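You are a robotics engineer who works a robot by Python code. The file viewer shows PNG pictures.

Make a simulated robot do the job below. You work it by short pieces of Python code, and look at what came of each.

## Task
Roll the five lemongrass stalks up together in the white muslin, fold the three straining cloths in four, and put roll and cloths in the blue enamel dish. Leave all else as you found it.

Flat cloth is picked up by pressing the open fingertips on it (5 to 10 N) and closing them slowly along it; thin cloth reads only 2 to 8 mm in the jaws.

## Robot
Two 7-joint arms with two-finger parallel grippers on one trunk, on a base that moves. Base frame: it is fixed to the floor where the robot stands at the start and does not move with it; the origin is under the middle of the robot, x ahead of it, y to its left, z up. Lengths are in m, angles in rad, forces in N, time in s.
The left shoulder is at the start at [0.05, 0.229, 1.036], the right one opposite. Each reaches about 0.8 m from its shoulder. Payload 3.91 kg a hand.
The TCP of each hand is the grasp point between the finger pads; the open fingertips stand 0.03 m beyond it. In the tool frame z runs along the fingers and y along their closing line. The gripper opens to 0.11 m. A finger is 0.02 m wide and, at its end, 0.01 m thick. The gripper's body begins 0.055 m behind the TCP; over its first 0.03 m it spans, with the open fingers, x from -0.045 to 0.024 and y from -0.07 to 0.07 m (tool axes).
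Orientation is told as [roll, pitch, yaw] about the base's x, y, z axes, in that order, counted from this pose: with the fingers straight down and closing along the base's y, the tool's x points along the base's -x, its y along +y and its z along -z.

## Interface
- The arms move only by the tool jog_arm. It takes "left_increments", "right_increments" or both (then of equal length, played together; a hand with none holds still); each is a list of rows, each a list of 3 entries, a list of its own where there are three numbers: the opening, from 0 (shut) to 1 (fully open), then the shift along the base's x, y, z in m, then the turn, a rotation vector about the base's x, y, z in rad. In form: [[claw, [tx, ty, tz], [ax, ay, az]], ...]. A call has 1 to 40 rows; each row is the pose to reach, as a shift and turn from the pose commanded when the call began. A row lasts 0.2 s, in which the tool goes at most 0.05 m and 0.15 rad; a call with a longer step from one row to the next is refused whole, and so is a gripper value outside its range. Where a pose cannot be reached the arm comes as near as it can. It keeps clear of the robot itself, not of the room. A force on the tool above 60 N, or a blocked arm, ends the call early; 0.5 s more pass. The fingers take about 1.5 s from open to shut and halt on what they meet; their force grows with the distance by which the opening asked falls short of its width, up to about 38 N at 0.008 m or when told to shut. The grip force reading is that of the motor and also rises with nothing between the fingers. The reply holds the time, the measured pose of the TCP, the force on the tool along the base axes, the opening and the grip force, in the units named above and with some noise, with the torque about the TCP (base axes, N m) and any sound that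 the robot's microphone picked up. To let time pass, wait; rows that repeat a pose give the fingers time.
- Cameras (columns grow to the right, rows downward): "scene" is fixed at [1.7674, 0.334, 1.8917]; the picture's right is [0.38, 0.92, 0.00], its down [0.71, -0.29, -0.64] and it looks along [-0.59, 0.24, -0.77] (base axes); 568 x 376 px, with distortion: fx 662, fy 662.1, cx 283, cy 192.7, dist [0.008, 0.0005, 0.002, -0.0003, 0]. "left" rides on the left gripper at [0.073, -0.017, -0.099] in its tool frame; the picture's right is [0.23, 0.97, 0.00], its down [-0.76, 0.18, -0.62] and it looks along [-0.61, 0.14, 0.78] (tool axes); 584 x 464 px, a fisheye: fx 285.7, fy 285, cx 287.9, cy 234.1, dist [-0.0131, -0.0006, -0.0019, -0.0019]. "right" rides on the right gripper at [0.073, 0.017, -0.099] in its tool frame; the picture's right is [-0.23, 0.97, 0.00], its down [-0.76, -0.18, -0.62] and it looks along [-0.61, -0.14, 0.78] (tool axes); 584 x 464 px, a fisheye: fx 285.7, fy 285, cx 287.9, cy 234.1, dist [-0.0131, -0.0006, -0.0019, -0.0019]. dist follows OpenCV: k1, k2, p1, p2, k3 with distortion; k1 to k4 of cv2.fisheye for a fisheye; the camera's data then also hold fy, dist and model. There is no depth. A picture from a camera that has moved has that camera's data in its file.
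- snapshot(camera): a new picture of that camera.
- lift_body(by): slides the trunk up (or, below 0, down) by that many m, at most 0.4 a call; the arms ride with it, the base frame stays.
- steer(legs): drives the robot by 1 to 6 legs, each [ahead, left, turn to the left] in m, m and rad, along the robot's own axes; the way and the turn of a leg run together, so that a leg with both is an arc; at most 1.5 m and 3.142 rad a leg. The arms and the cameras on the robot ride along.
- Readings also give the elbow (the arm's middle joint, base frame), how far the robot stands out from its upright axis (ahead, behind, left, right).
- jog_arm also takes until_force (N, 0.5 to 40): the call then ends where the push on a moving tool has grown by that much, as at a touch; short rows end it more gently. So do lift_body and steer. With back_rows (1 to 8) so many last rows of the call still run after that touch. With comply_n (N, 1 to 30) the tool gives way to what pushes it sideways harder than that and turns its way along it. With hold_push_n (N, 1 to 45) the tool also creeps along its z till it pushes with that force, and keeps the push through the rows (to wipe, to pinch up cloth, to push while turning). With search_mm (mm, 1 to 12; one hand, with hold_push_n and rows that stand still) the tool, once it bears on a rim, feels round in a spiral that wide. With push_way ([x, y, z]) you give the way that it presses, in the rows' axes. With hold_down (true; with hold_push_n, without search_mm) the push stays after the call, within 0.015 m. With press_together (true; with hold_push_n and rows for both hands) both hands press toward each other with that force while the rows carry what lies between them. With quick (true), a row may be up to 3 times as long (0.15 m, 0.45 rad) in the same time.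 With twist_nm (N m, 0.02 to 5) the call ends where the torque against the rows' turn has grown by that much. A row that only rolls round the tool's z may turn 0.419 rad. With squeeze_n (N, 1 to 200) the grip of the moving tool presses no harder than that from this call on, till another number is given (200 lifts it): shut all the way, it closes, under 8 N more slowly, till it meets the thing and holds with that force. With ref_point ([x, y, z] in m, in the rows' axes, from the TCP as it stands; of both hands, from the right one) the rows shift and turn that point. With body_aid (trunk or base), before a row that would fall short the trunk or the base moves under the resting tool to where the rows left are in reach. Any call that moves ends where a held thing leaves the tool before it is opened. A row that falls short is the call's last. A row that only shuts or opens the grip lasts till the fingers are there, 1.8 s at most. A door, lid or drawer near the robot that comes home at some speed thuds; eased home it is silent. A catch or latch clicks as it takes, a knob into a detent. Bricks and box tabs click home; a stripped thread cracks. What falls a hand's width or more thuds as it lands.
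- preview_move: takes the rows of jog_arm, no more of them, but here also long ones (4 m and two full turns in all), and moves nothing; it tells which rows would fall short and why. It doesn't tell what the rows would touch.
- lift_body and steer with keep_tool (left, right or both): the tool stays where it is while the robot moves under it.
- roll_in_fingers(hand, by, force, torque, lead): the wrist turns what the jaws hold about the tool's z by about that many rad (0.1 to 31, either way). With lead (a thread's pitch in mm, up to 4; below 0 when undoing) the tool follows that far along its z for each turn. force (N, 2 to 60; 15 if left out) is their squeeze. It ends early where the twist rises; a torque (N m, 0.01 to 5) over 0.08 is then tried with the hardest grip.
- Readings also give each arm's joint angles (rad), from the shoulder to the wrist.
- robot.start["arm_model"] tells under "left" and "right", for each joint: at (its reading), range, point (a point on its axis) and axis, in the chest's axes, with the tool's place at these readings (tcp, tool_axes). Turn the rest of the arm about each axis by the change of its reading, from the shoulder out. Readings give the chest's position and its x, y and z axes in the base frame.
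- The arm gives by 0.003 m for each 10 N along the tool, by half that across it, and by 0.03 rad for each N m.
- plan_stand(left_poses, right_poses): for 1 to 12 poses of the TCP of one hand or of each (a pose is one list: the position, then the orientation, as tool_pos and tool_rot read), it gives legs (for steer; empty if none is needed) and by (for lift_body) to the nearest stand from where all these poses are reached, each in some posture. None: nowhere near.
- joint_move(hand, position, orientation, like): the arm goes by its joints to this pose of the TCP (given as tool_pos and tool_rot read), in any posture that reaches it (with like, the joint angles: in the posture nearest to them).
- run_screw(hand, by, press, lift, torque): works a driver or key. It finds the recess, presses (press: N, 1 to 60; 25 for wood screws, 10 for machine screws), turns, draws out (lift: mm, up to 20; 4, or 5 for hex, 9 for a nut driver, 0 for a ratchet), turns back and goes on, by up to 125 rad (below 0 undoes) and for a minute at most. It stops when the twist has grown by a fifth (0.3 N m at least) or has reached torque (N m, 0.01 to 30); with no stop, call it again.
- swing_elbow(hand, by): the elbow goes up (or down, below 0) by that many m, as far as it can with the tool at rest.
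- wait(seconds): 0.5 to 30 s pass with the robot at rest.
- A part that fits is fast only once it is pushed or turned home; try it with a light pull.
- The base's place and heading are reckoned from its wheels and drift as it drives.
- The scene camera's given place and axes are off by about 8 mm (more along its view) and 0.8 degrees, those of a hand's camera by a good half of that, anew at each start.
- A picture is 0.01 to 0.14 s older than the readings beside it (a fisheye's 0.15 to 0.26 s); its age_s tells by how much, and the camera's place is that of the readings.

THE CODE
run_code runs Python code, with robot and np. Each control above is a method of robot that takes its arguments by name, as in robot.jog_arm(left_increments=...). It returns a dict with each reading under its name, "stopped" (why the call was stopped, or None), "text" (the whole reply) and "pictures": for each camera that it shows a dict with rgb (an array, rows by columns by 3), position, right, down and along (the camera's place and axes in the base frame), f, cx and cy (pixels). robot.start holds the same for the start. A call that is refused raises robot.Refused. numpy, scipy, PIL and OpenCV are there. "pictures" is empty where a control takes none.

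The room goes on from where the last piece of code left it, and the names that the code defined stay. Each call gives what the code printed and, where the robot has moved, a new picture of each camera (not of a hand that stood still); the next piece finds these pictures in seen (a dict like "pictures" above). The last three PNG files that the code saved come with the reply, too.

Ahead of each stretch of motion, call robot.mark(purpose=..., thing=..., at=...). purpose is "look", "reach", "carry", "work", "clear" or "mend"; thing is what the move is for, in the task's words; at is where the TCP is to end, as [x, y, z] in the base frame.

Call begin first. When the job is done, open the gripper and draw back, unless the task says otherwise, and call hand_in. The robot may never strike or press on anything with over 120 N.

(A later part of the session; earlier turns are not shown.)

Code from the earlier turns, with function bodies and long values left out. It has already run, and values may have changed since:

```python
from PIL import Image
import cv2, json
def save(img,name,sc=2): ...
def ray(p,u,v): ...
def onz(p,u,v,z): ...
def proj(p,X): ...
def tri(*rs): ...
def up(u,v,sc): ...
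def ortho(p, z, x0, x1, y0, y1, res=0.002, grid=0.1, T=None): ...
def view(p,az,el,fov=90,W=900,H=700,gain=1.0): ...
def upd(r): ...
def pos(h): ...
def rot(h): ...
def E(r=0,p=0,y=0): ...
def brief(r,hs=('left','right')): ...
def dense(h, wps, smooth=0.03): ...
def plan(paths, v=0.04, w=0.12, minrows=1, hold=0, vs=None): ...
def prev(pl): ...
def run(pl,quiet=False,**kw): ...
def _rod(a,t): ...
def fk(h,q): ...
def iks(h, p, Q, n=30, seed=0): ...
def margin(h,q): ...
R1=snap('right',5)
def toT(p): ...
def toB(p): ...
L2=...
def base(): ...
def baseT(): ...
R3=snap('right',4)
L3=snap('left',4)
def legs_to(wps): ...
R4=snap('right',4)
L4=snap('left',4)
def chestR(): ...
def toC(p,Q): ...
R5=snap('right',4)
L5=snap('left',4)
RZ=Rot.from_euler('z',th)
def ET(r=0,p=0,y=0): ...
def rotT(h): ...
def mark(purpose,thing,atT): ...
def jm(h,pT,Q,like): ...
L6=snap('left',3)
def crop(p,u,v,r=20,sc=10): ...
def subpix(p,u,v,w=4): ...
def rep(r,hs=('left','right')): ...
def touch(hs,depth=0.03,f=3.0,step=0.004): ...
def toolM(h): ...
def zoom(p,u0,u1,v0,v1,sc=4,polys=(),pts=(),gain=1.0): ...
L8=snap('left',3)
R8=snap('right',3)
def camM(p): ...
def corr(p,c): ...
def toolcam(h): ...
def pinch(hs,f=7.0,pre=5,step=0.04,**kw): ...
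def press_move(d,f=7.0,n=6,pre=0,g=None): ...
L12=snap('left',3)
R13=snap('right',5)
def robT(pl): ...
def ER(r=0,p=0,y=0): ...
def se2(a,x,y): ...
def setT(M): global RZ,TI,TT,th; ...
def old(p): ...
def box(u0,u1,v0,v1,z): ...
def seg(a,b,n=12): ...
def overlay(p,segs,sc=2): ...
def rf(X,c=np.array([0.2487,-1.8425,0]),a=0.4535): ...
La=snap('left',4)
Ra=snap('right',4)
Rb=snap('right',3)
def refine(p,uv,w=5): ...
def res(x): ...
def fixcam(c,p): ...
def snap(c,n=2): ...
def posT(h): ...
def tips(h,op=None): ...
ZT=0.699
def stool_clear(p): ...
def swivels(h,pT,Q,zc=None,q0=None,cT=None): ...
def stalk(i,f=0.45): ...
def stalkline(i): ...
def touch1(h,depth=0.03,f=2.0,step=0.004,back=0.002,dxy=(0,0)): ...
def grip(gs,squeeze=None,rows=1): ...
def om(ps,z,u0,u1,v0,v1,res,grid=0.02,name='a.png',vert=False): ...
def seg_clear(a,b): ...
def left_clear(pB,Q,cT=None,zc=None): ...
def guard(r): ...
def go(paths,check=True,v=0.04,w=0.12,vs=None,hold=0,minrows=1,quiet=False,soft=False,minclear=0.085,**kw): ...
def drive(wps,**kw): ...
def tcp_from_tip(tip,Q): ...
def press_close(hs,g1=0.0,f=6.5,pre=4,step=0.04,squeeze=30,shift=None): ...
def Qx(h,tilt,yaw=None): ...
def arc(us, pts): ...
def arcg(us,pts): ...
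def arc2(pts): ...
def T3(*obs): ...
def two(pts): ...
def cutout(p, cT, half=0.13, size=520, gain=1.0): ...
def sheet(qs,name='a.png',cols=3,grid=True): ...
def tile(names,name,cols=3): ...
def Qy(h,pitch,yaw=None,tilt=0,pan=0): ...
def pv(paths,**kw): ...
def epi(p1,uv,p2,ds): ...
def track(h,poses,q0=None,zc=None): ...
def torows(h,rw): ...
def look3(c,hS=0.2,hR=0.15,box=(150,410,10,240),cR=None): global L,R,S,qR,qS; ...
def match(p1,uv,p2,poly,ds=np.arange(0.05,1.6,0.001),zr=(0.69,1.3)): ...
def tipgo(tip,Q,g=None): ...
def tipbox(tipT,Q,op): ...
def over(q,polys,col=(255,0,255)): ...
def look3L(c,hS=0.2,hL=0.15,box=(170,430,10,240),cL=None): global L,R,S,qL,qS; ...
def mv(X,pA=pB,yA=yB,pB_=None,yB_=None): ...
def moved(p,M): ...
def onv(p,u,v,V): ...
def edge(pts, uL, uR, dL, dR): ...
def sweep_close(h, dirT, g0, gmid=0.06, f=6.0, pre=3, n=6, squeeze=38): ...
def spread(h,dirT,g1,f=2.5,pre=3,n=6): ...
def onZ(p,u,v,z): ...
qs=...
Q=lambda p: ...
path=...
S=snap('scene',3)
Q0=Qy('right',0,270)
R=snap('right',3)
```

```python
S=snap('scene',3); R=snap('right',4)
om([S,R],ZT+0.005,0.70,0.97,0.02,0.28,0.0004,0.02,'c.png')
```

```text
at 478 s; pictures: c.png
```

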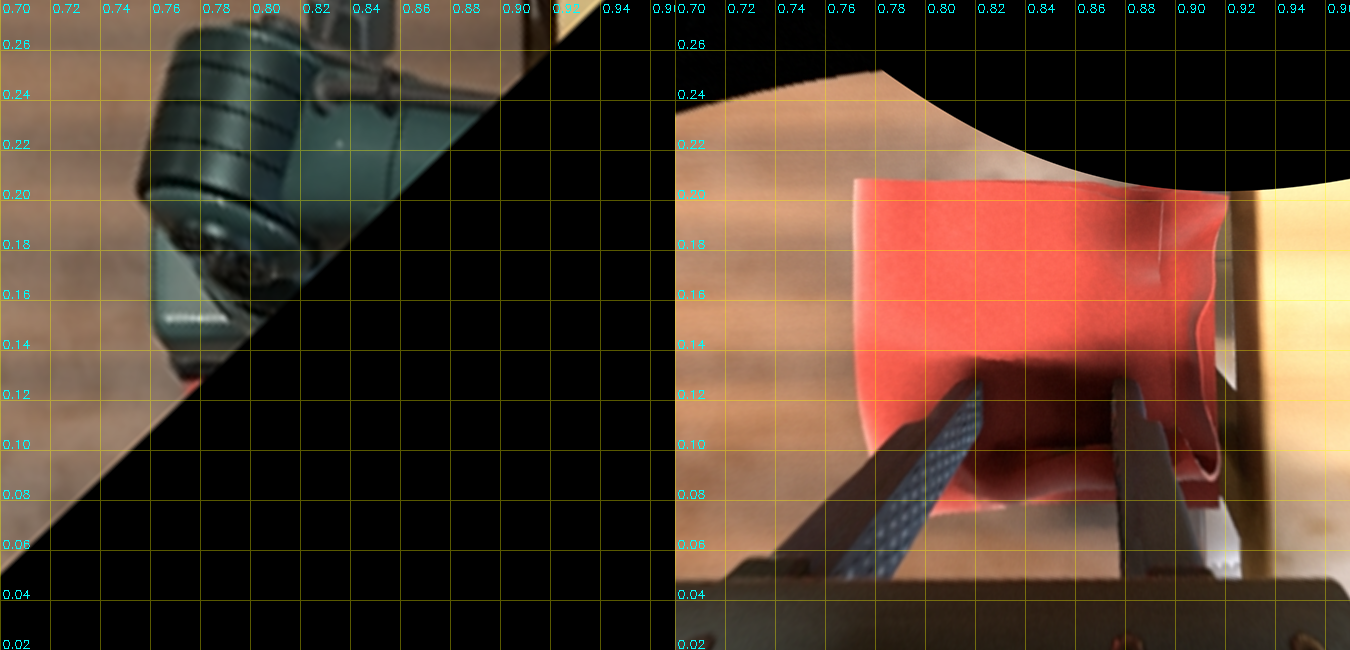

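```python
mark('clear','red straining cloth',(0.85,0.09,0.88))
r=go({'right':[((0.849,0.118,0.76),Q0,0.48),((0.85,0.09,0.88),Q0,0.3)]},v=0.04)
S=snap('scene',3); R=snap('right',4)
om([S,R],ZT+0.005,0.70,0.97,0.02,0.28,0.0004,0.02,'c.png')
st=robot.start['pictures']
Image.fromarray(cv2.resize(st['scene']['rgb'],None,fx=2.5,fy=2.5,interpolation=cv2.INTER_CUBIC)).save('a.png')
Image.fromarray(np.hstack([cv2.resize(st[k]['rgb'],None,fx=1.5,fy=1.5) for k in('left','right')])).save('b.png')
```

```text
t=479.7 stopped=None
  right [0.8506 0.0899 0.8796] [  0.    0.1 -90. ] F [0.1, -0.4, 0.0] open 0.0333 gf 0.0
  # stops so far: 2
  elbows [ 0.3023 -0.0037  1.0989] [1.1459 0.0161 1.094 ]
at 480 s; pictures: scene, right, c.png, a.png, b.png
```

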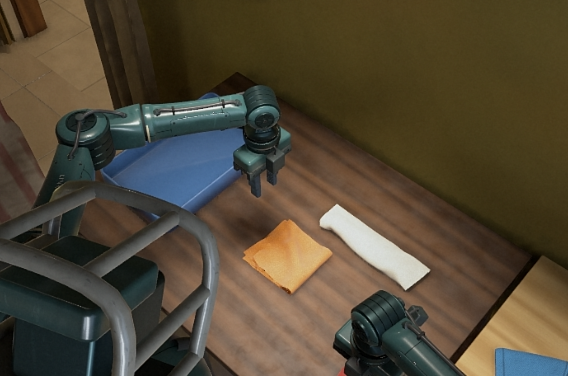

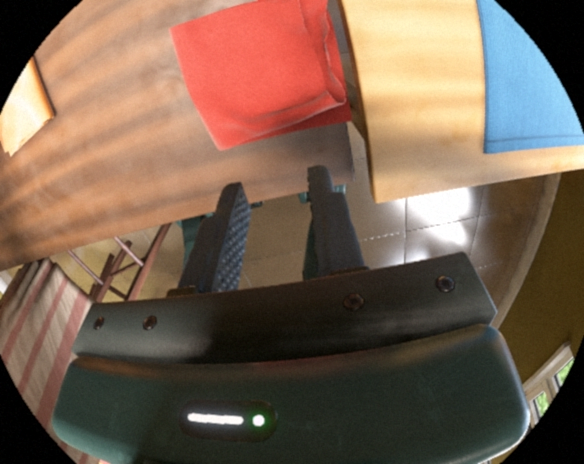

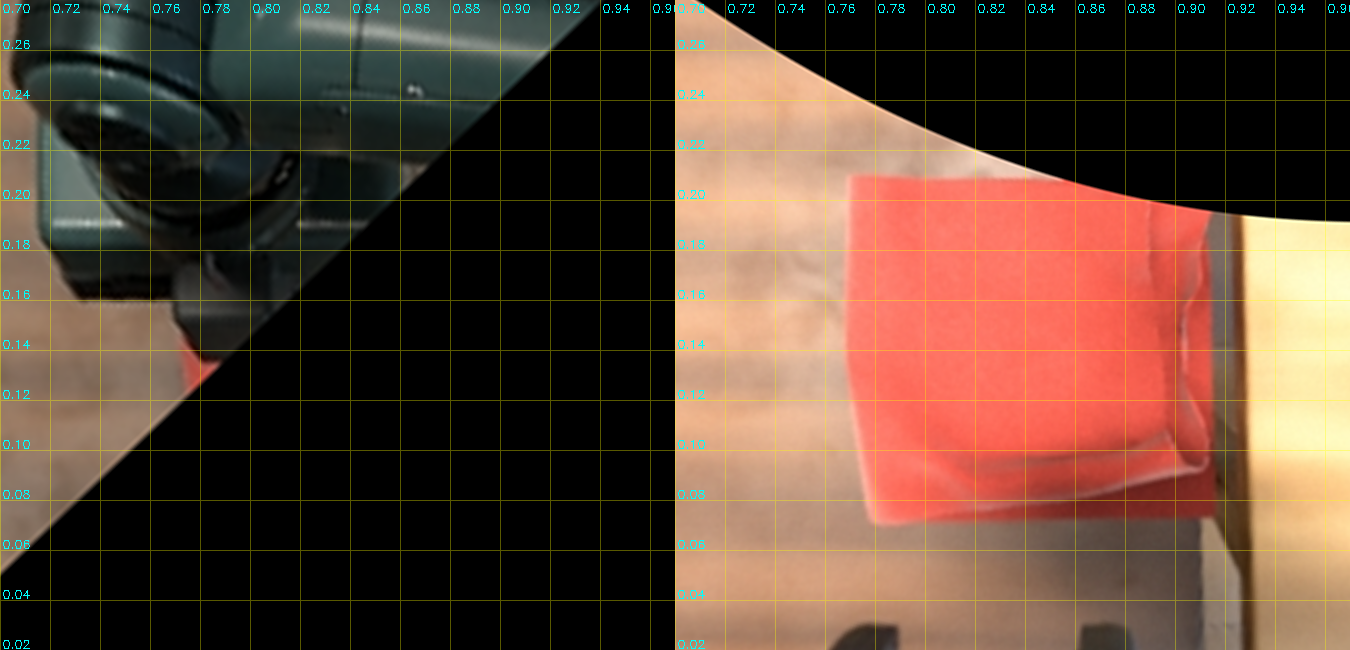

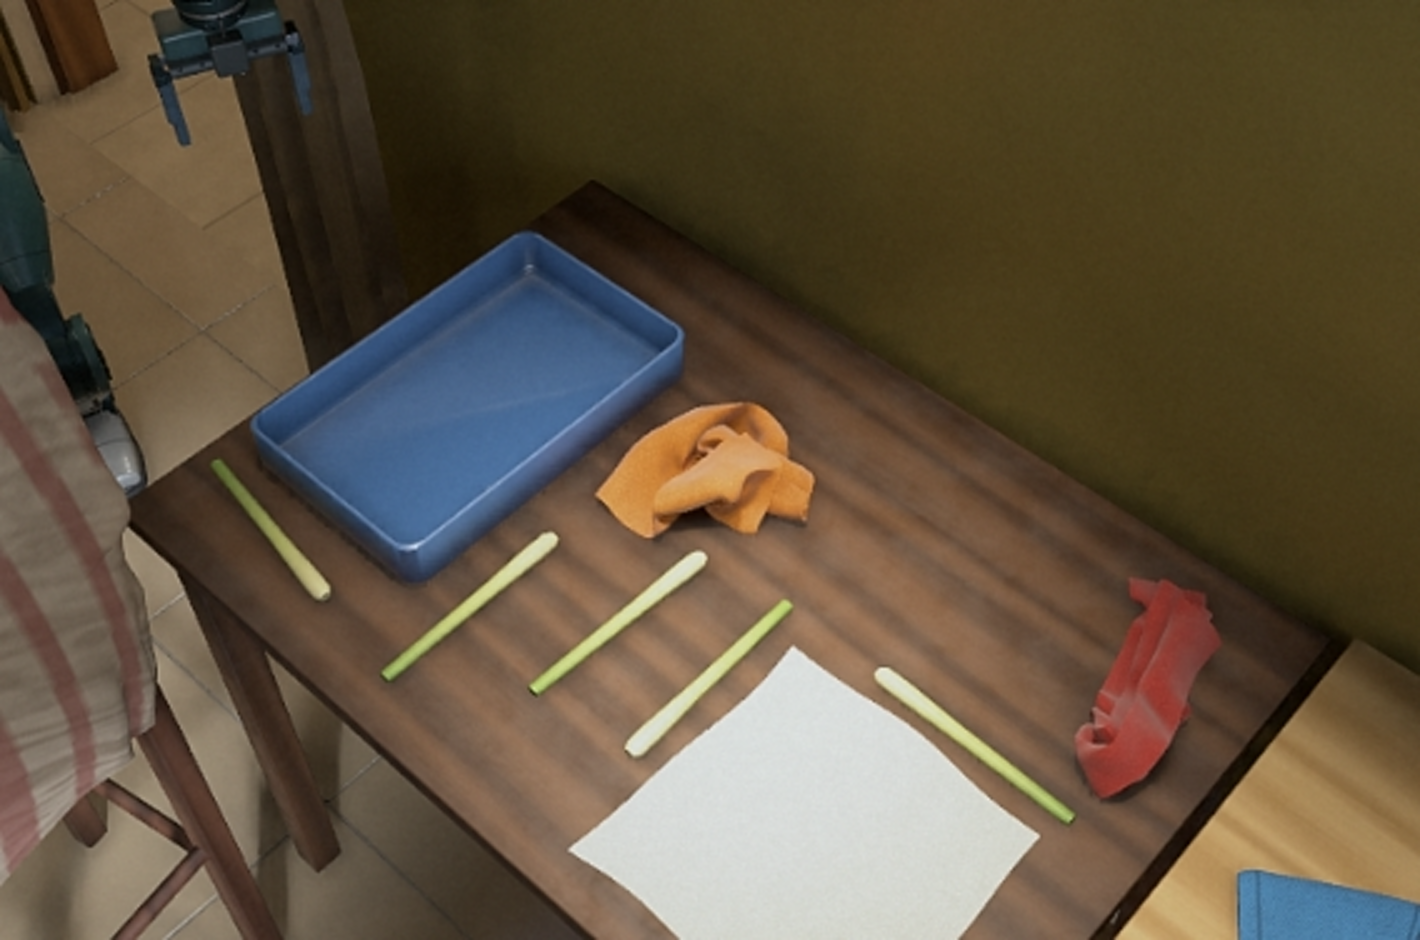

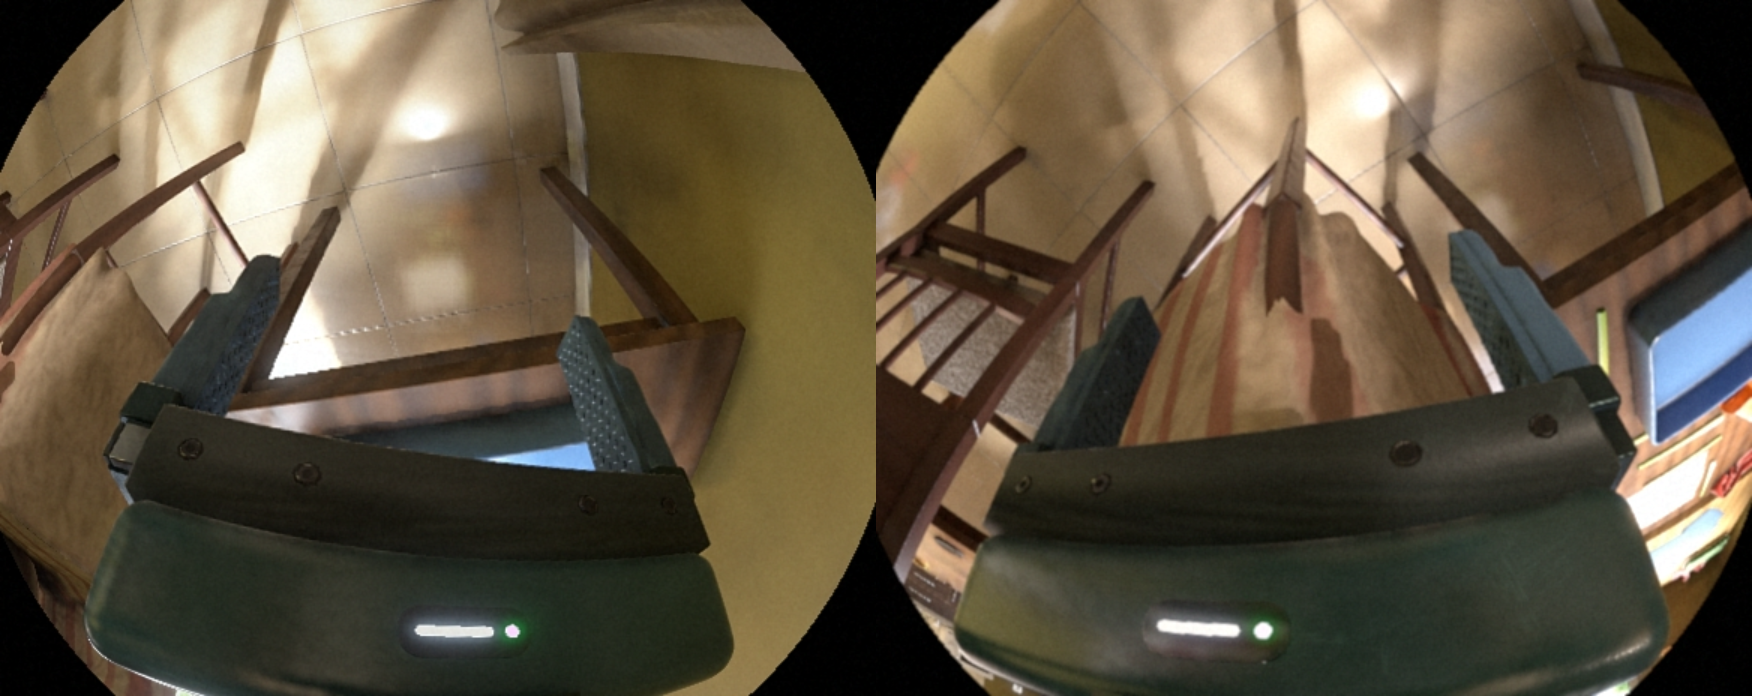

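```python
pics=[]
for k,v in list(globals().items()):
    if isinstance(v,dict) and 'rgb' in v:
        pics.append((k,v))
    elif isinstance(v,(list,tuple)) and len(v) and isinstance(v[0],dict) and 'rgb' in v[0]:
        for i,x in enumerate(v):
            if isinstance(x,dict) and 'rgb' in x: pics.append(('%s[%d]'%(k,i),x))
    elif isinstance(v,dict):
        for kk,x in v.items():
            if isinstance(x,dict) and 'rgb' in x: pics.append(('%s[%r]'%(k,kk),x))
print(len(pics))
for k,v in pics:
    print(k,v['rgb'].shape[:2],toT(v['position']).round(2),RZ.inv().apply(v['along']).round(2))
```

```text
94
seen['scene'] (376, 568) [ 1.2  -0.47  1.89] [-0.39  0.5  -0.77]
seen['right'] (464, 584) [0.87 0.16 0.98] [-0.14 -0.61 -0.78]
seen['left'] (464, 584) [0.37 0.24 1.  ] [ 0.61  0.14 -0.78]
p (464, 584) [-0.72 -1.46  0.89] [ 0.15 -0.6  -0.79]
P0['scene'] (376, 568) [ 1.2  -0.47  1.89] [-0.39  0.5  -0.77]
P0['right'] (464, 584) [-0.11 -0.06  1.  ] [ 0.46 -0.43 -0.78]
P0['left'] (464, 584) [-0.03  0.31  0.98] [ 0.6  -0.18 -0.78]
S (376, 568) [ 1.08 -0.33  1.89] [-0.45  0.46 -0.77]
R0 (464, 584) [-0.11 -0.06  1.  ] [ 0.46 -0.43 -0.78]
L0 (464, 584) [-0.03  0.31  0.98] [ 0.6  -0.18 -0.78]
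R1 (464, 584) [-0.44 -0.33  1.28] [ 0.1  -0.99 -0.04]
L1 (464, 584) [-0.03  0.31  1.21] [ 0.6  -0.18 -0.78]
S0 (376, 568) [ 1.2  -0.47  1.89] [-0.39  0.5  -0.77]
L2 (464, 584) [0.05 0.22 1.38] [ 0.94  0.03 -0.34]
R3 (464, 584) [-0.86  0.    1.33] [-0.74 -0.46 -0.49]
L3 (464, 584) [-0.48 -0.47  1.38] [-0.13 -0.93 -0.34]
R4 (464, 584) [-1.21 -1.1   1.33] [-0.36 -0.79 -0.49]
L4 (464, 584) [-0.63 -1.28  1.38] [ 0.41 -0.85 -0.34]
R5 (464, 584) [-0.91 -1.86  1.33] [ 0.8  -0.34 -0.49]
L5 (464, 584) [-0.74 -1.28  1.38] [ 0.83  0.43 -0.34]
L6 (464, 584) [-0.73 -1.45  1.22] [ 0.1  -0.62 -0.78]
R6 (464, 584) [-0.76 -1.88  1.22] [ 0.18  0.59 -0.78]
R7 (464, 584) [-0.76 -1.88  1.03] [ 0.18  0.59 -0.78]
L7 (464, 584) [-0.73 -1.45  1.03] [ 0.1  -0.62 -0.78]
L8 (464, 584) [-0.72 -1.47  0.89] [ 0.15 -0.6  -0.79]
R8 (464, 584) [-0.72 -1.83  0.89] [ 0.14  0.61 -0.78]
L9 (464, 584) [-0.72 -1.46  0.89] [ 0.15 -0.6  -0.78]
R9 (464, 584) [-0.73 -1.83  0.89] [ 0.15  0.62 -0.77]
L10 (464, 584) [-0.7  -1.46  0.89] [ 0.16 -0.6  -0.78]
R10 (464, 584) [-0.71 -1.82  0.88] [ 0.14  0.62 -0.77]
L7c (464, 584) [-0.73 -1.44  1.03] [ 0.1  -0.62 -0.78]
R7c (464, 584) [-0.76 -1.87  1.03] [ 0.18  0.6  -0.77]
L8c (464, 584) [-0.72 -1.46  0.89] [ 0.15 -0.6  -0.79]
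R8c (464, 584) [-0.72 -1.83  0.89] [ 0.14  0.62 -0.77]
L11 (464, 584) [-0.72 -1.46  0.89] [ 0.16 -0.61 -0.78]
R11 (464, 584) [-0.73 -1.82  0.88] [ 0.14  0.62 -0.77]
L12 (464, 584) [-0.74 -1.46  0.89] [ 0.19 -0.61 -0.77]
R12 (464, 584) [-0.75 -1.82  0.88] [ 0.18  0.62 -0.77]
L13 (464, 584) [-0.73 -1.46  0.92] [ 0.16 -0.61 -0.78]
R13 (464, 584) [-0.74 -1.82  0.91] [ 0.15  0.61 -0.78]
La (464, 584) [ 0.6  -0.02  1.25] [-0.34  0.88 -0.33]
Ra (464, 584) [ 0.9  -0.01  1.25] [ 0.44  0.84 -0.31]
L6c (464, 584) [-0.73 -1.44  1.22] [ 0.1  -0.62 -0.78]
R6c (464, 584) [-0.77 -1.87  1.22] [ 0.18  0.6  -0.78]
L5c (464, 584) [-0.85 -1.29  1.37] [ 0.82  0.46 -0.35]
S1 (376, 568) [ 1.04 -0.34  1.89] [-0.43  0.47 -0.77]
Lb (464, 584) [0.55 0.08 1.23] [-0.14  0.61 -0.78]
Rb (464, 584) [0.89 0.18 1.23] [-0.62  0.14 -0.77]
Sb (376, 568) [ 1.04 -0.34  1.89] [-0.43  0.47 -0.77]
Lc (464, 584) [0.55 0.13 1.23] [-0.14  0.61 -0.78]
Rc (464, 584) [0.89 0.23 1.23] [-0.62  0.14 -0.77]
Ld (464, 584) [0.55 0.13 1.06] [-0.14  0.61 -0.78]
Rd (464, 584) [0.89 0.23 1.06] [-0.62  0.14 -0.77]
Sd (376, 568) [ 1.04 -0.34  1.89] [-0.43  0.47 -0.77]
Le (464, 584) [0.56 0.13 0.85] [-0.16  0.59 -0.79]
Re (464, 584) [0.83 0.3  0.83] [-0.78  0.14 -0.61]
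Lf (464, 584) [0.55 0.13 0.83] [ 0.6   0.14 -0.79]
Rf (464, 584) [0.84 0.12 0.83] [-0.61  0.14 -0.78]
Sf (376, 568) [ 1.08 -0.33  1.89] [-0.45  0.46 -0.77]
Sg (376, 568) [ 1.08 -0.33  1.89] [-0.45  0.46 -0.77]
Lg (464, 584) [0.47 0.22 0.88] [ 0.6   0.6  -0.52]
Rg (464, 584) [0.79 0.21 0.87] [-0.62  0.6  -0.5 ]
S1f (376, 568) [ 1.08 -0.33  1.89] [-0.45  0.46 -0.77]
L2o (464, 584) [-0.16  0.26  1.37] [ 0.93  0.1  -0.35]
L (464, 584) [0.36 0.24 1.  ] [ 0.6   0.14 -0.79]
R (464, 584) [0.87 0.16 0.98] [-0.14 -0.61 -0.78]
qs[0] (600, 600) [0.71 0.23 1.19] [ 0.85 -0.2  -0.49]
qs[1] (600, 600) [0.49 0.28 0.88] [ 0.97 -0.19 -0.12]
qs[2] (600, 600) [0.49 0.28 0.88] [ 0.98  0.15 -0.1 ]
qs[3] (600, 600) [-0.16  0.26  1.37] [ 0.93  0.02 -0.37]
qs[4] (600, 600) [0.89 0.18 1.23] [ 0.71  0.17 -0.68]
qs[5] (600, 600) [ 0.9  -0.01  1.25] [ 0.64  0.39 -0.66]
qS (800, 800) [ 1.08 -0.33  1.89] [-0.28  0.43 -0.86]
qD (700, 700) [0.55 0.13 1.06] [-0.35  0.54 -0.77]
qB (700, 700) [0.55 0.08 1.23] [-0.26  0.48 -0.84]
q2 (700, 700) [-0.16  0.26  1.37] [ 0.64  0.13 -0.76]
La1 (464, 584) [0.26 0.29 0.9 ] [ 0.6   0.14 -0.79]
qE (600, 600) [0.56 0.13 0.85] [-0.65  0.62 -0.44]
qR (700, 700) [0.83 0.11 0.86] [-0.19  0.46 -0.87]
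qR2 (800, 800) [0.94 0.15 1.13] [-0.25  0.11 -0.96]
qS2 (800, 800) [ 1.08 -0.33  1.89] [-0.19  0.41 -0.89]
qL (700, 700) [0.63 0.25 0.95] [ 0.58 -0.2  -0.79]
Lold (464, 584) [0.49 0.28 0.88] [ 0.85 -0.37  0.37]
Rold (464, 584) [0.71 0.23 1.19] [ 0.29 -0.55 -0.78]
Sold (376, 568) [ 1.08 -0.33  1.89] [-0.45  0.46 -0.77]
Lm (464, 584) [0.64 0.45 0.88] [ 0.41 -0.83  0.37]
Sm (376, 568) [ 0.68 -0.39  1.89] [-0.04  0.64 -0.77]
qM (800, 800) [0.64 0.45 0.88] [ 0.34 -0.94  0.02]
qSm (800, 800) [ 0.68 -0.39  1.89] [ 0.04  0.5  -0.86]
Sx (376, 568) [ 1.08 -0.33  1.89] [-0.45  0.46 -0.77]
Lo (464, 584) [0.41 0.17 0.9 ] [ 0.14  0.6  -0.79]
st['scene'] (376, 568) [ 1.2  -0.47  1.89] [-0.39  0.5  -0.77]
st['right'] (464, 584) [-0.11 -0.06  1.  ] [ 0.46 -0.43 -0.78]
st['left'] (464, 584) [-0.03  0.31  0.98] [ 0.6  -0.18 -0.78]
at 480 s; pictures: none, as the robot has not moved
```

```python
def big(p,f=1.5): return cv2.resize(p['rgb'],None,fx=f,fy=f,interpolation=cv2.INTER_CUBIC)
Image.fromarray(np.vstack([np.hstack([big(L2),big(Ra)]),np.hstack([big(La),big(Rb)])])).save('a.png')
Image.fromarray(np.vstack([np.hstack([big(R1),big(R3)]),np.hstack([big(L3),big(R4)])])).save('b.png')
Image.fromarray(np.vstack([np.hstack([big(L4),big(R5)]),np.hstack([big(L5),big(L6)])])).save('c.png')
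```

```text
at 480 s; pictures: a.png, b.png, c.png
```

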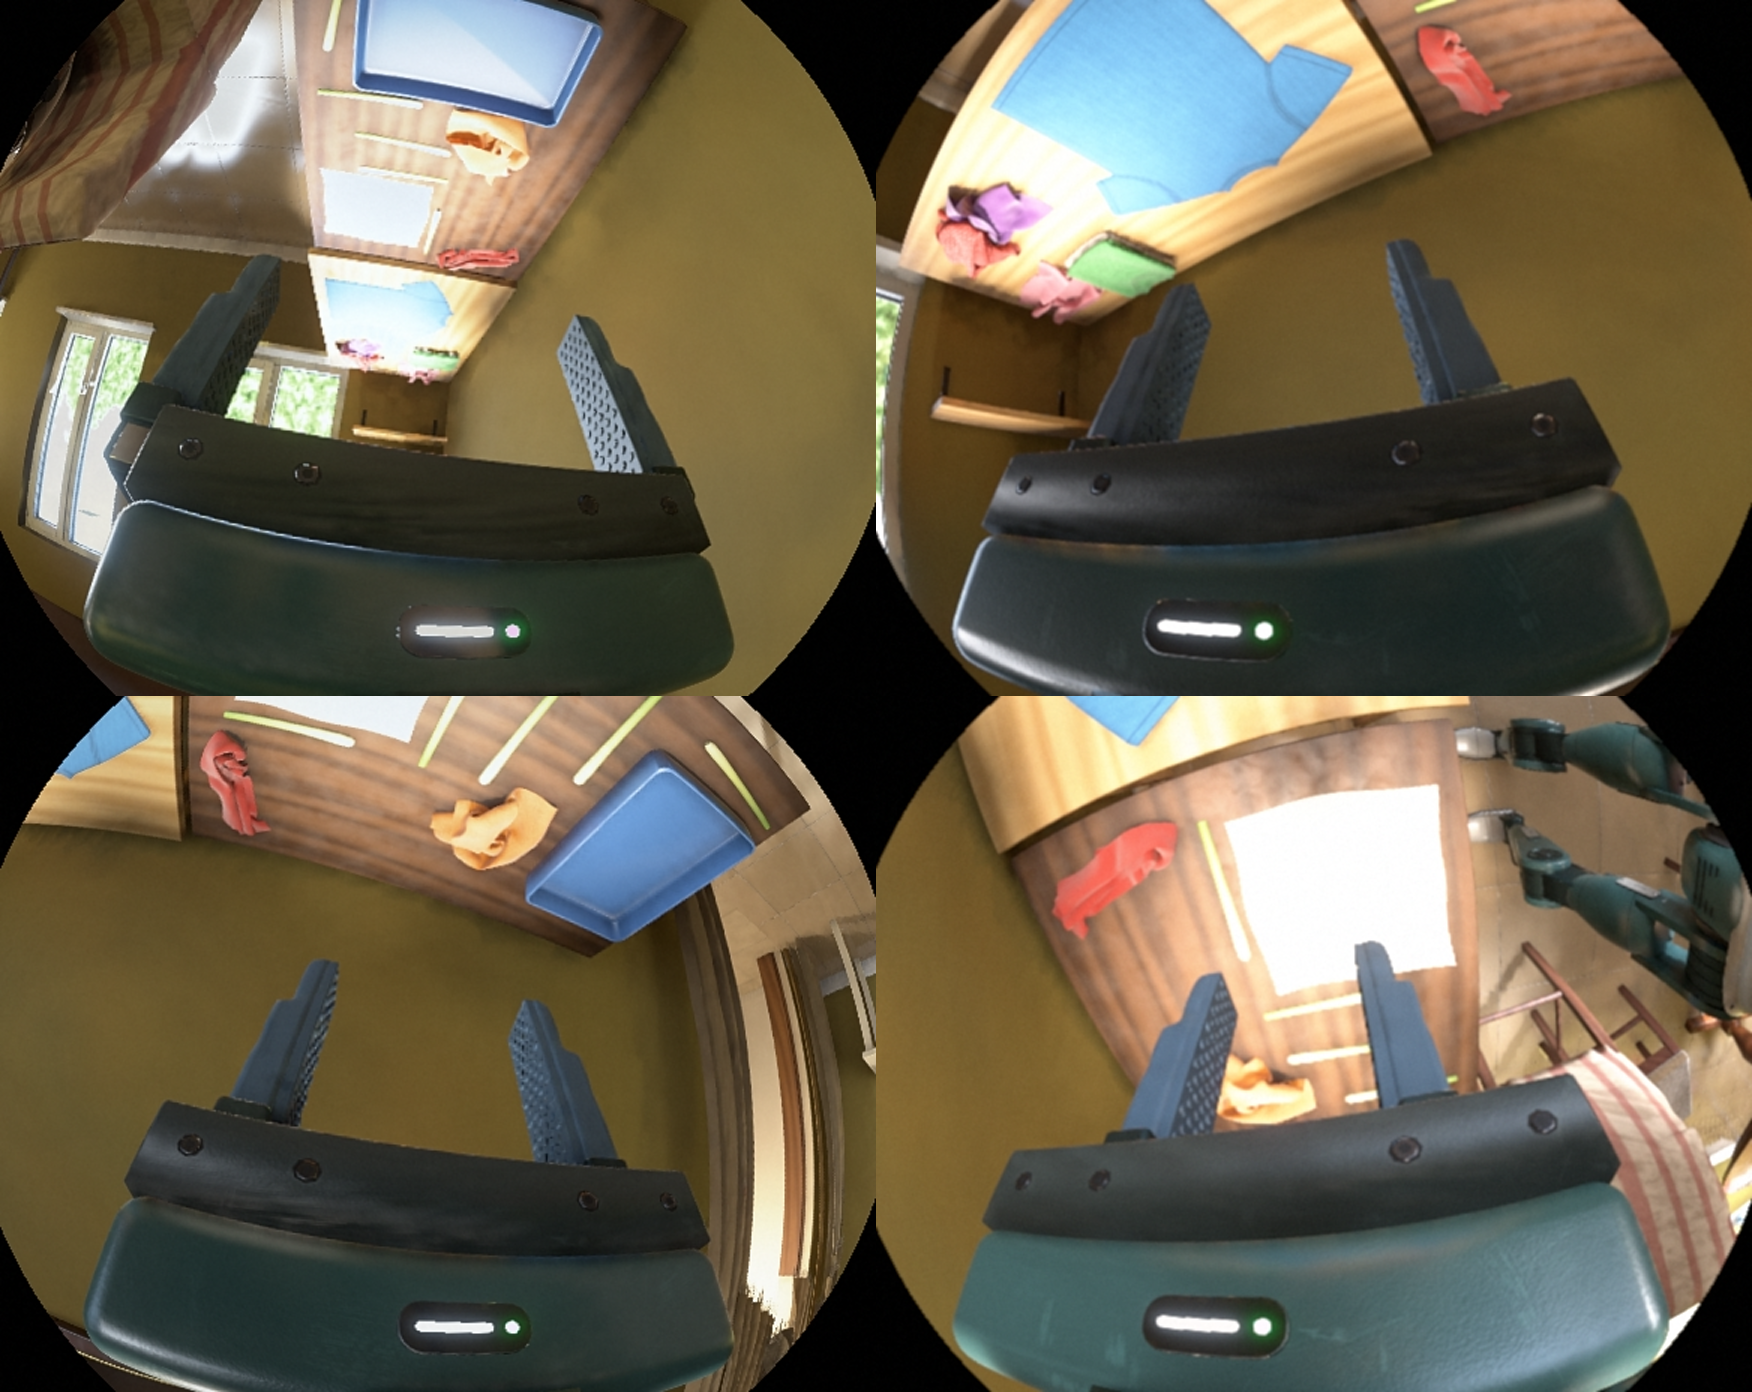

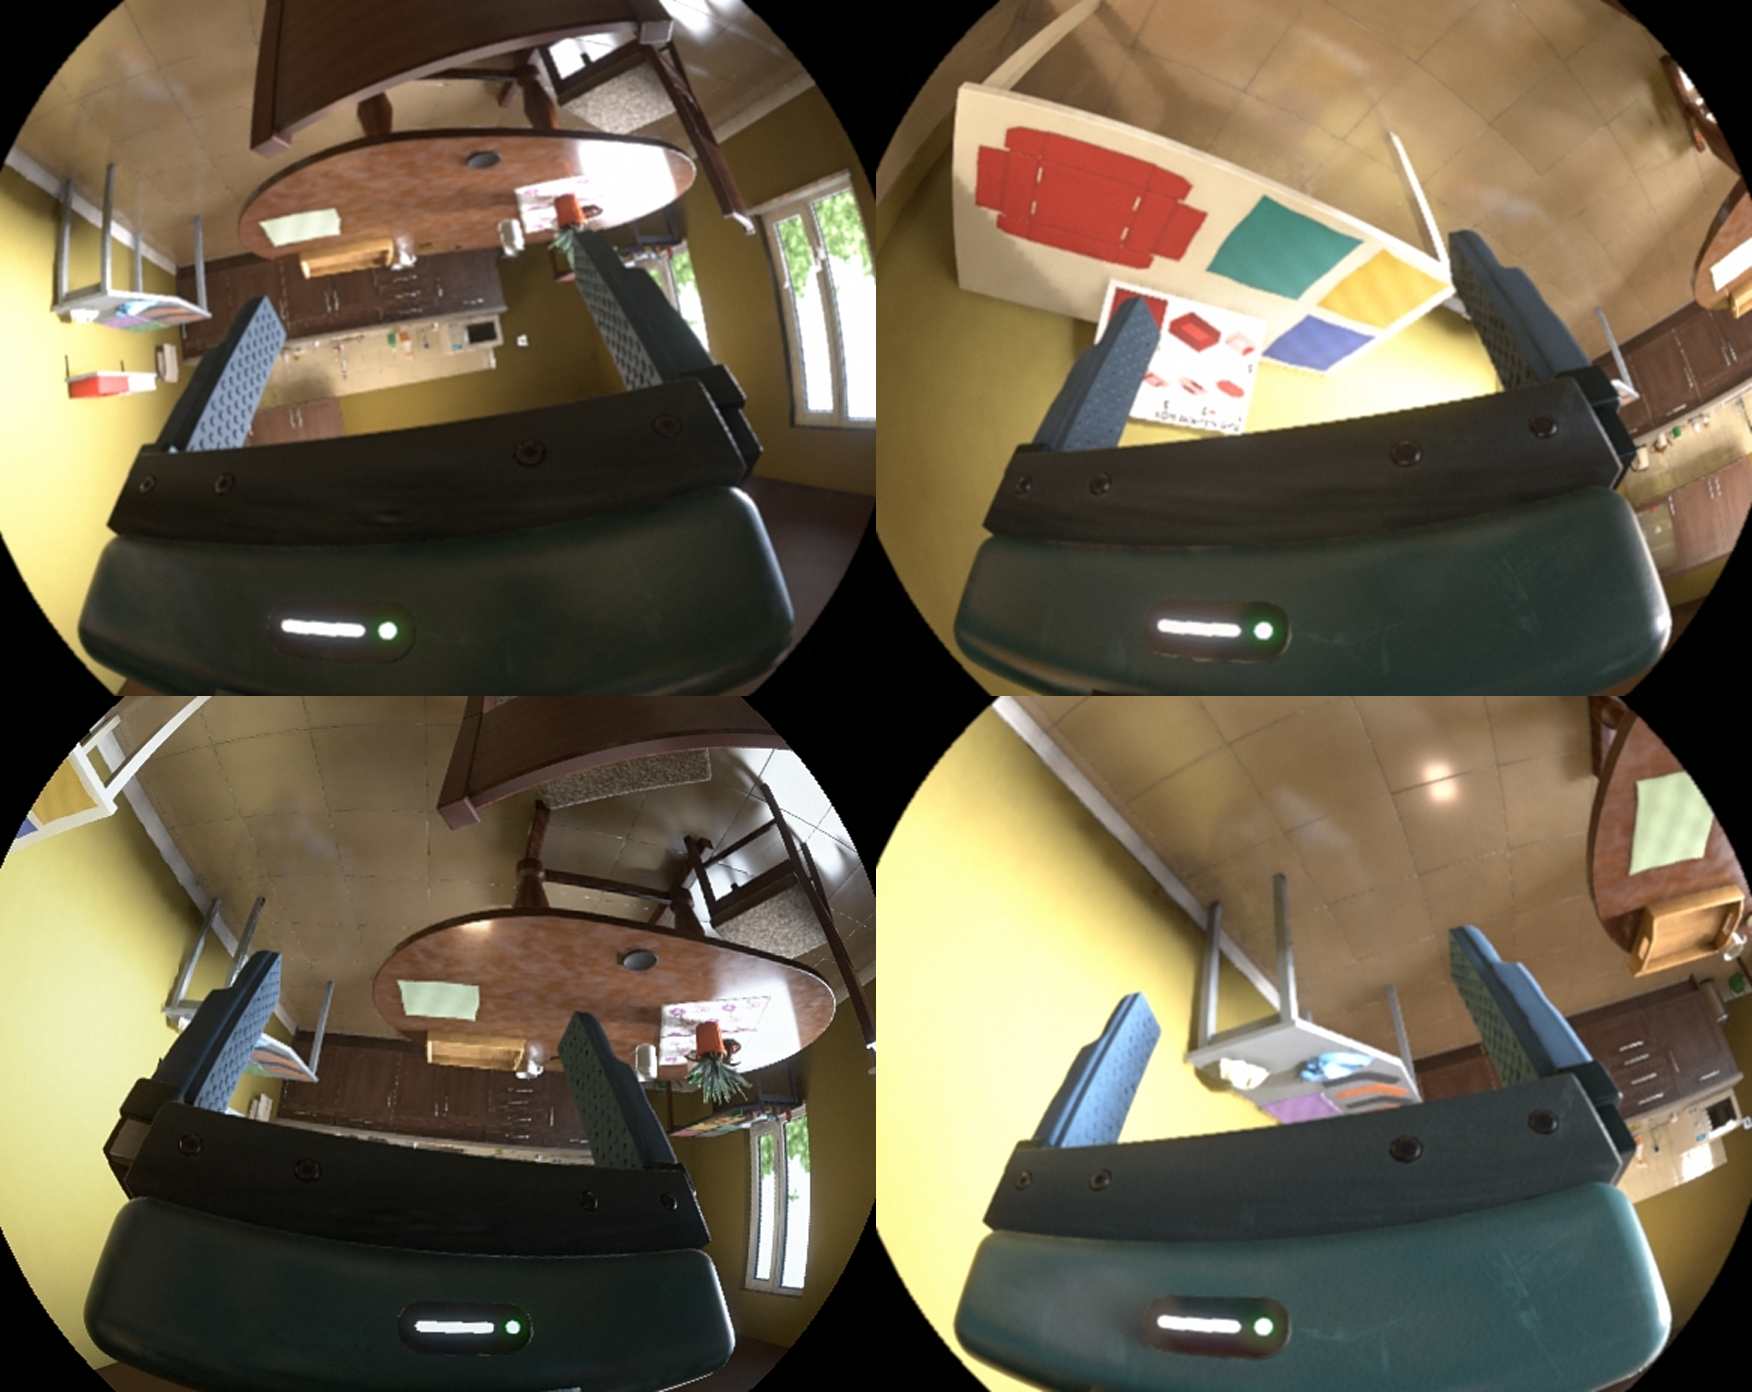

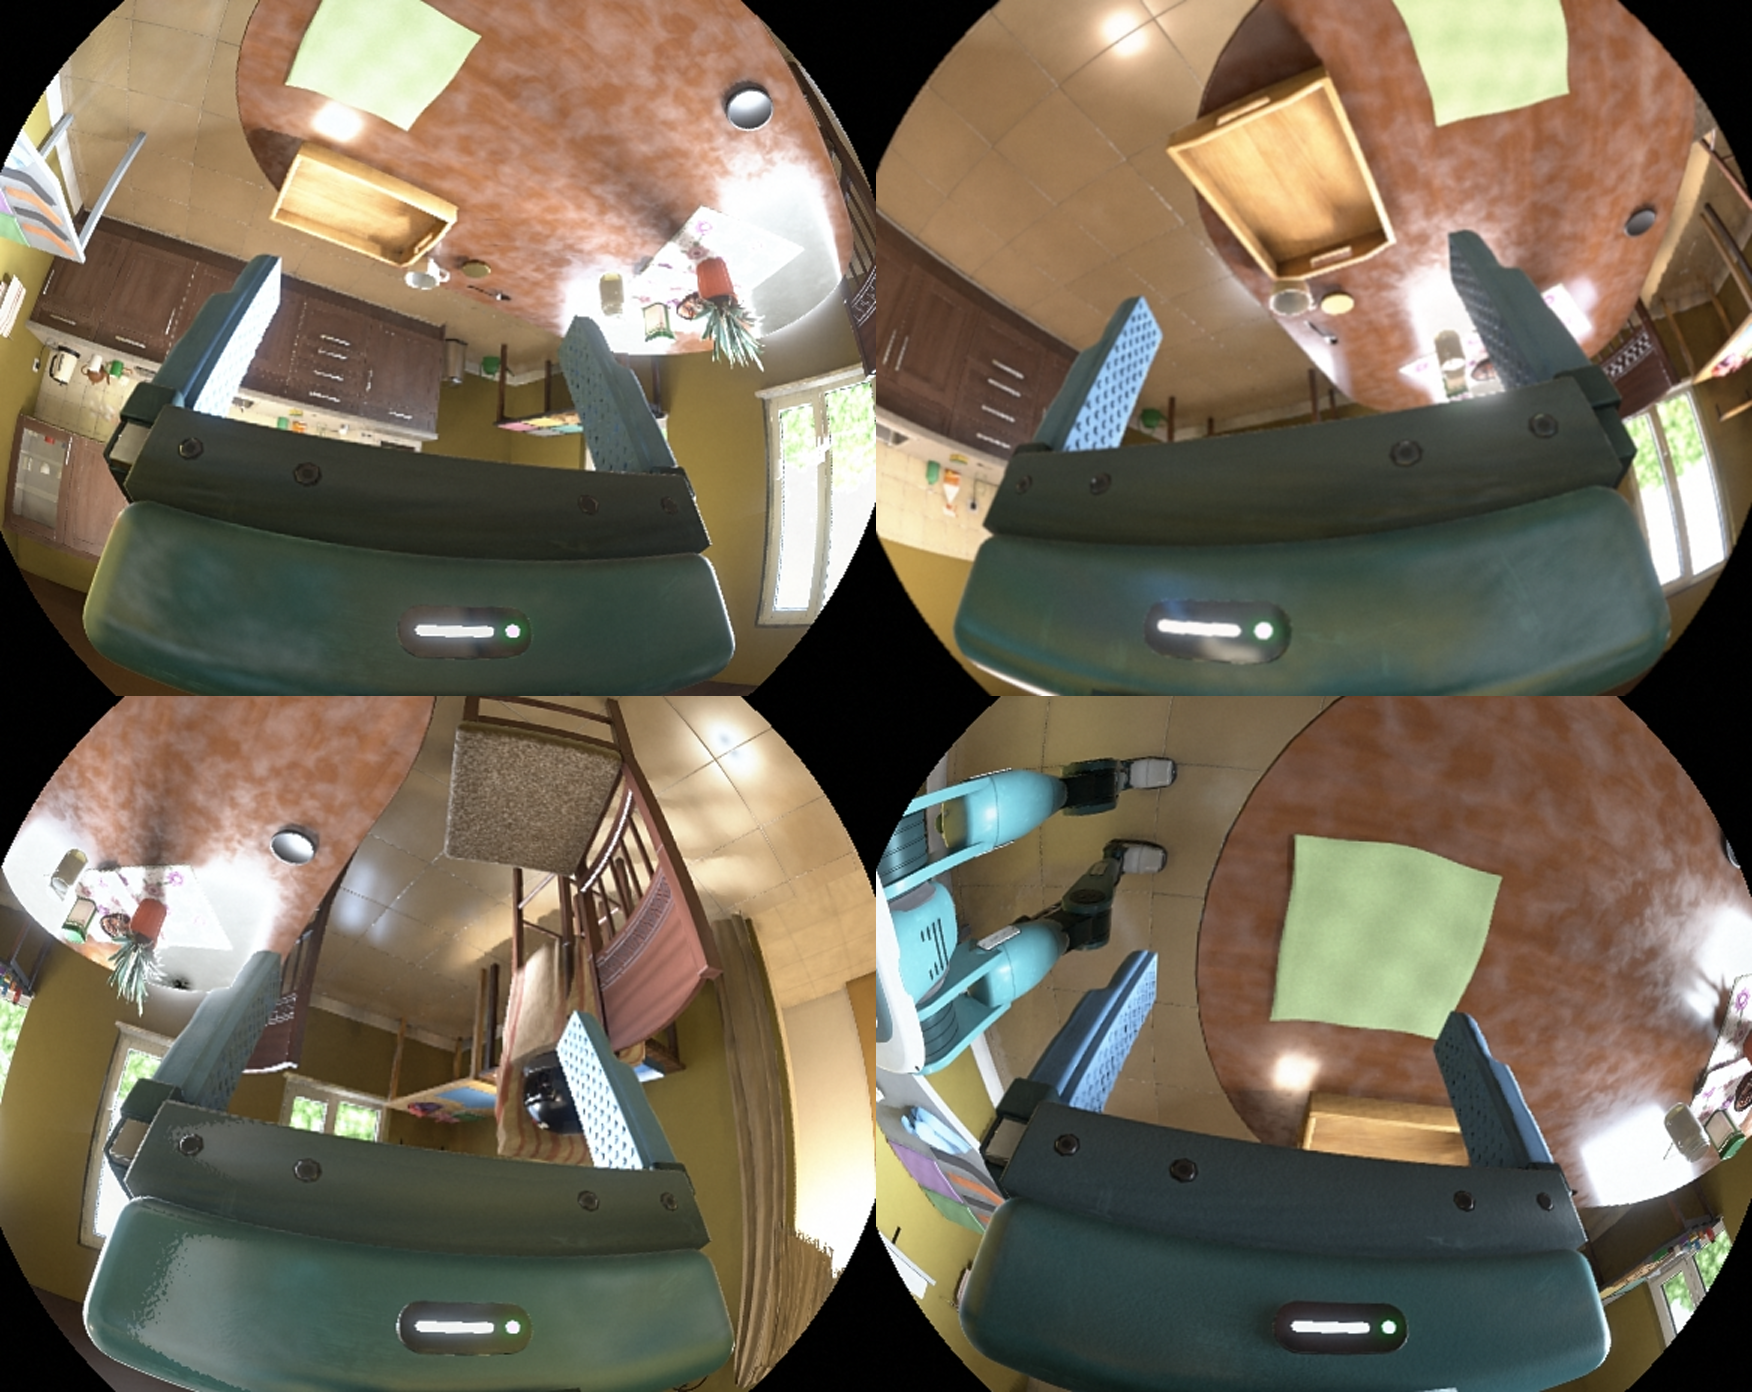

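```python
Image.fromarray(np.vstack([np.hstack([q['rgb'] for q in qs[:3]]),np.hstack([q['rgb'] for q in qs[3:6]])])).save('a.png')
Image.fromarray(np.vstack([np.hstack([big(L8),big(R8)]),np.hstack([big(L12),big(R13)])])).save('b.png')
import linecache
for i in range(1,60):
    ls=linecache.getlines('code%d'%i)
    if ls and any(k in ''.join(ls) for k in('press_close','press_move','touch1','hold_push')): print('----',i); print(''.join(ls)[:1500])
```

```text
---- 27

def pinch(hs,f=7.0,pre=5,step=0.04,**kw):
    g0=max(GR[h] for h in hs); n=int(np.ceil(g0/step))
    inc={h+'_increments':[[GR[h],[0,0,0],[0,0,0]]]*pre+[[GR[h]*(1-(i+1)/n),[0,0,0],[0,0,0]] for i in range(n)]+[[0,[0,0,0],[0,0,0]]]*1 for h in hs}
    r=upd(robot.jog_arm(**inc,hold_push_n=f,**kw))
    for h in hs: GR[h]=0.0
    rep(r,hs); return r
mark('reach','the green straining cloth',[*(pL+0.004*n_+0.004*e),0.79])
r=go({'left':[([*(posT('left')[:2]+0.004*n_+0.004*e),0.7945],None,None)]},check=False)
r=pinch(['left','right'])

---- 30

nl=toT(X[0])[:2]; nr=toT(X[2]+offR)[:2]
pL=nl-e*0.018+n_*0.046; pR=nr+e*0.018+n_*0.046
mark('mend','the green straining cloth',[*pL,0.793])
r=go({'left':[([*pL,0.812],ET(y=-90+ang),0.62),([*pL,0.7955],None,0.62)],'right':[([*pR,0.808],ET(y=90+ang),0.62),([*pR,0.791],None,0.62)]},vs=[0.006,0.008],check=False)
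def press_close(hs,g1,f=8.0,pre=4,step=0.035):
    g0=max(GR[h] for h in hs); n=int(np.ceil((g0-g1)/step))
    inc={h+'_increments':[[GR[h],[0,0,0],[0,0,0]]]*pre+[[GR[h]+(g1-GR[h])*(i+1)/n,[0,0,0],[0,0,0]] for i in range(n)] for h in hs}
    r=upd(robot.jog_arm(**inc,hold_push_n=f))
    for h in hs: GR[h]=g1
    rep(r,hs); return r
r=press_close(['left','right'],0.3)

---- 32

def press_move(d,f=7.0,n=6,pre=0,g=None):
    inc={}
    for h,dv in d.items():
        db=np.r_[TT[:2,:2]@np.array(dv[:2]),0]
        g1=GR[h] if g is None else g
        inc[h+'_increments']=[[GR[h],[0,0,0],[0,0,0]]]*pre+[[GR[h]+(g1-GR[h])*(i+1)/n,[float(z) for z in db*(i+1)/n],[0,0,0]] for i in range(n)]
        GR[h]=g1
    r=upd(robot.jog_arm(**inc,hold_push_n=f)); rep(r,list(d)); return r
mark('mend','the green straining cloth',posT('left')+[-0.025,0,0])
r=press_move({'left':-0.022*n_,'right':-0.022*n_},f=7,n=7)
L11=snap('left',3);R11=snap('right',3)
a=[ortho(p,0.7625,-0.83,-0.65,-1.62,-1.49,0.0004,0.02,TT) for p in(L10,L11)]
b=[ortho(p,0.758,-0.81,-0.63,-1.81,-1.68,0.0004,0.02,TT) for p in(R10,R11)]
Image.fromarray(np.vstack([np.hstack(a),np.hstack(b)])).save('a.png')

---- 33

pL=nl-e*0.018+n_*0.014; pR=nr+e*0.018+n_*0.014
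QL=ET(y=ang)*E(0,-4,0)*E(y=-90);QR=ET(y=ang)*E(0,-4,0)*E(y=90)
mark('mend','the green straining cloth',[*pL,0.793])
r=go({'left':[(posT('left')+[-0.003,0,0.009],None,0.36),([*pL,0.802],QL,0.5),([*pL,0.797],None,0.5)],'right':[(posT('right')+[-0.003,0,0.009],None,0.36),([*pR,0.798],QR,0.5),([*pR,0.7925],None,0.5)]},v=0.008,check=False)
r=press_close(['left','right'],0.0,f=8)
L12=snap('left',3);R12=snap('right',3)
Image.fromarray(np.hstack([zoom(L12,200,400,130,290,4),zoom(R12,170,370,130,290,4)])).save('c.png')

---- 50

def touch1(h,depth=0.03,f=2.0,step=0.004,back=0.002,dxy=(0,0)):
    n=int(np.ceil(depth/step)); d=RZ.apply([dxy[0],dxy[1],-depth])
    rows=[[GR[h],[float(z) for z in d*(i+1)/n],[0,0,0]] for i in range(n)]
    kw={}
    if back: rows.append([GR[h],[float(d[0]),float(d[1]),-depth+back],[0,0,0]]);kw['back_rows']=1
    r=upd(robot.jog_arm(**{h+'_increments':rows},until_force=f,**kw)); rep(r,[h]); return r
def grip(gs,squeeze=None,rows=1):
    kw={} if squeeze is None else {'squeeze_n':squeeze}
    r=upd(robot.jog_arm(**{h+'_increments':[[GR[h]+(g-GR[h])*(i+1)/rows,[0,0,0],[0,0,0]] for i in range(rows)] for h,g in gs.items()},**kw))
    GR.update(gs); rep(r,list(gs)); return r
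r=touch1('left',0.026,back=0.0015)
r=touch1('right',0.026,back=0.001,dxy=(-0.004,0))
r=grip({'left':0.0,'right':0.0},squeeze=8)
at 480 s; pictures: a.png, b.png
```

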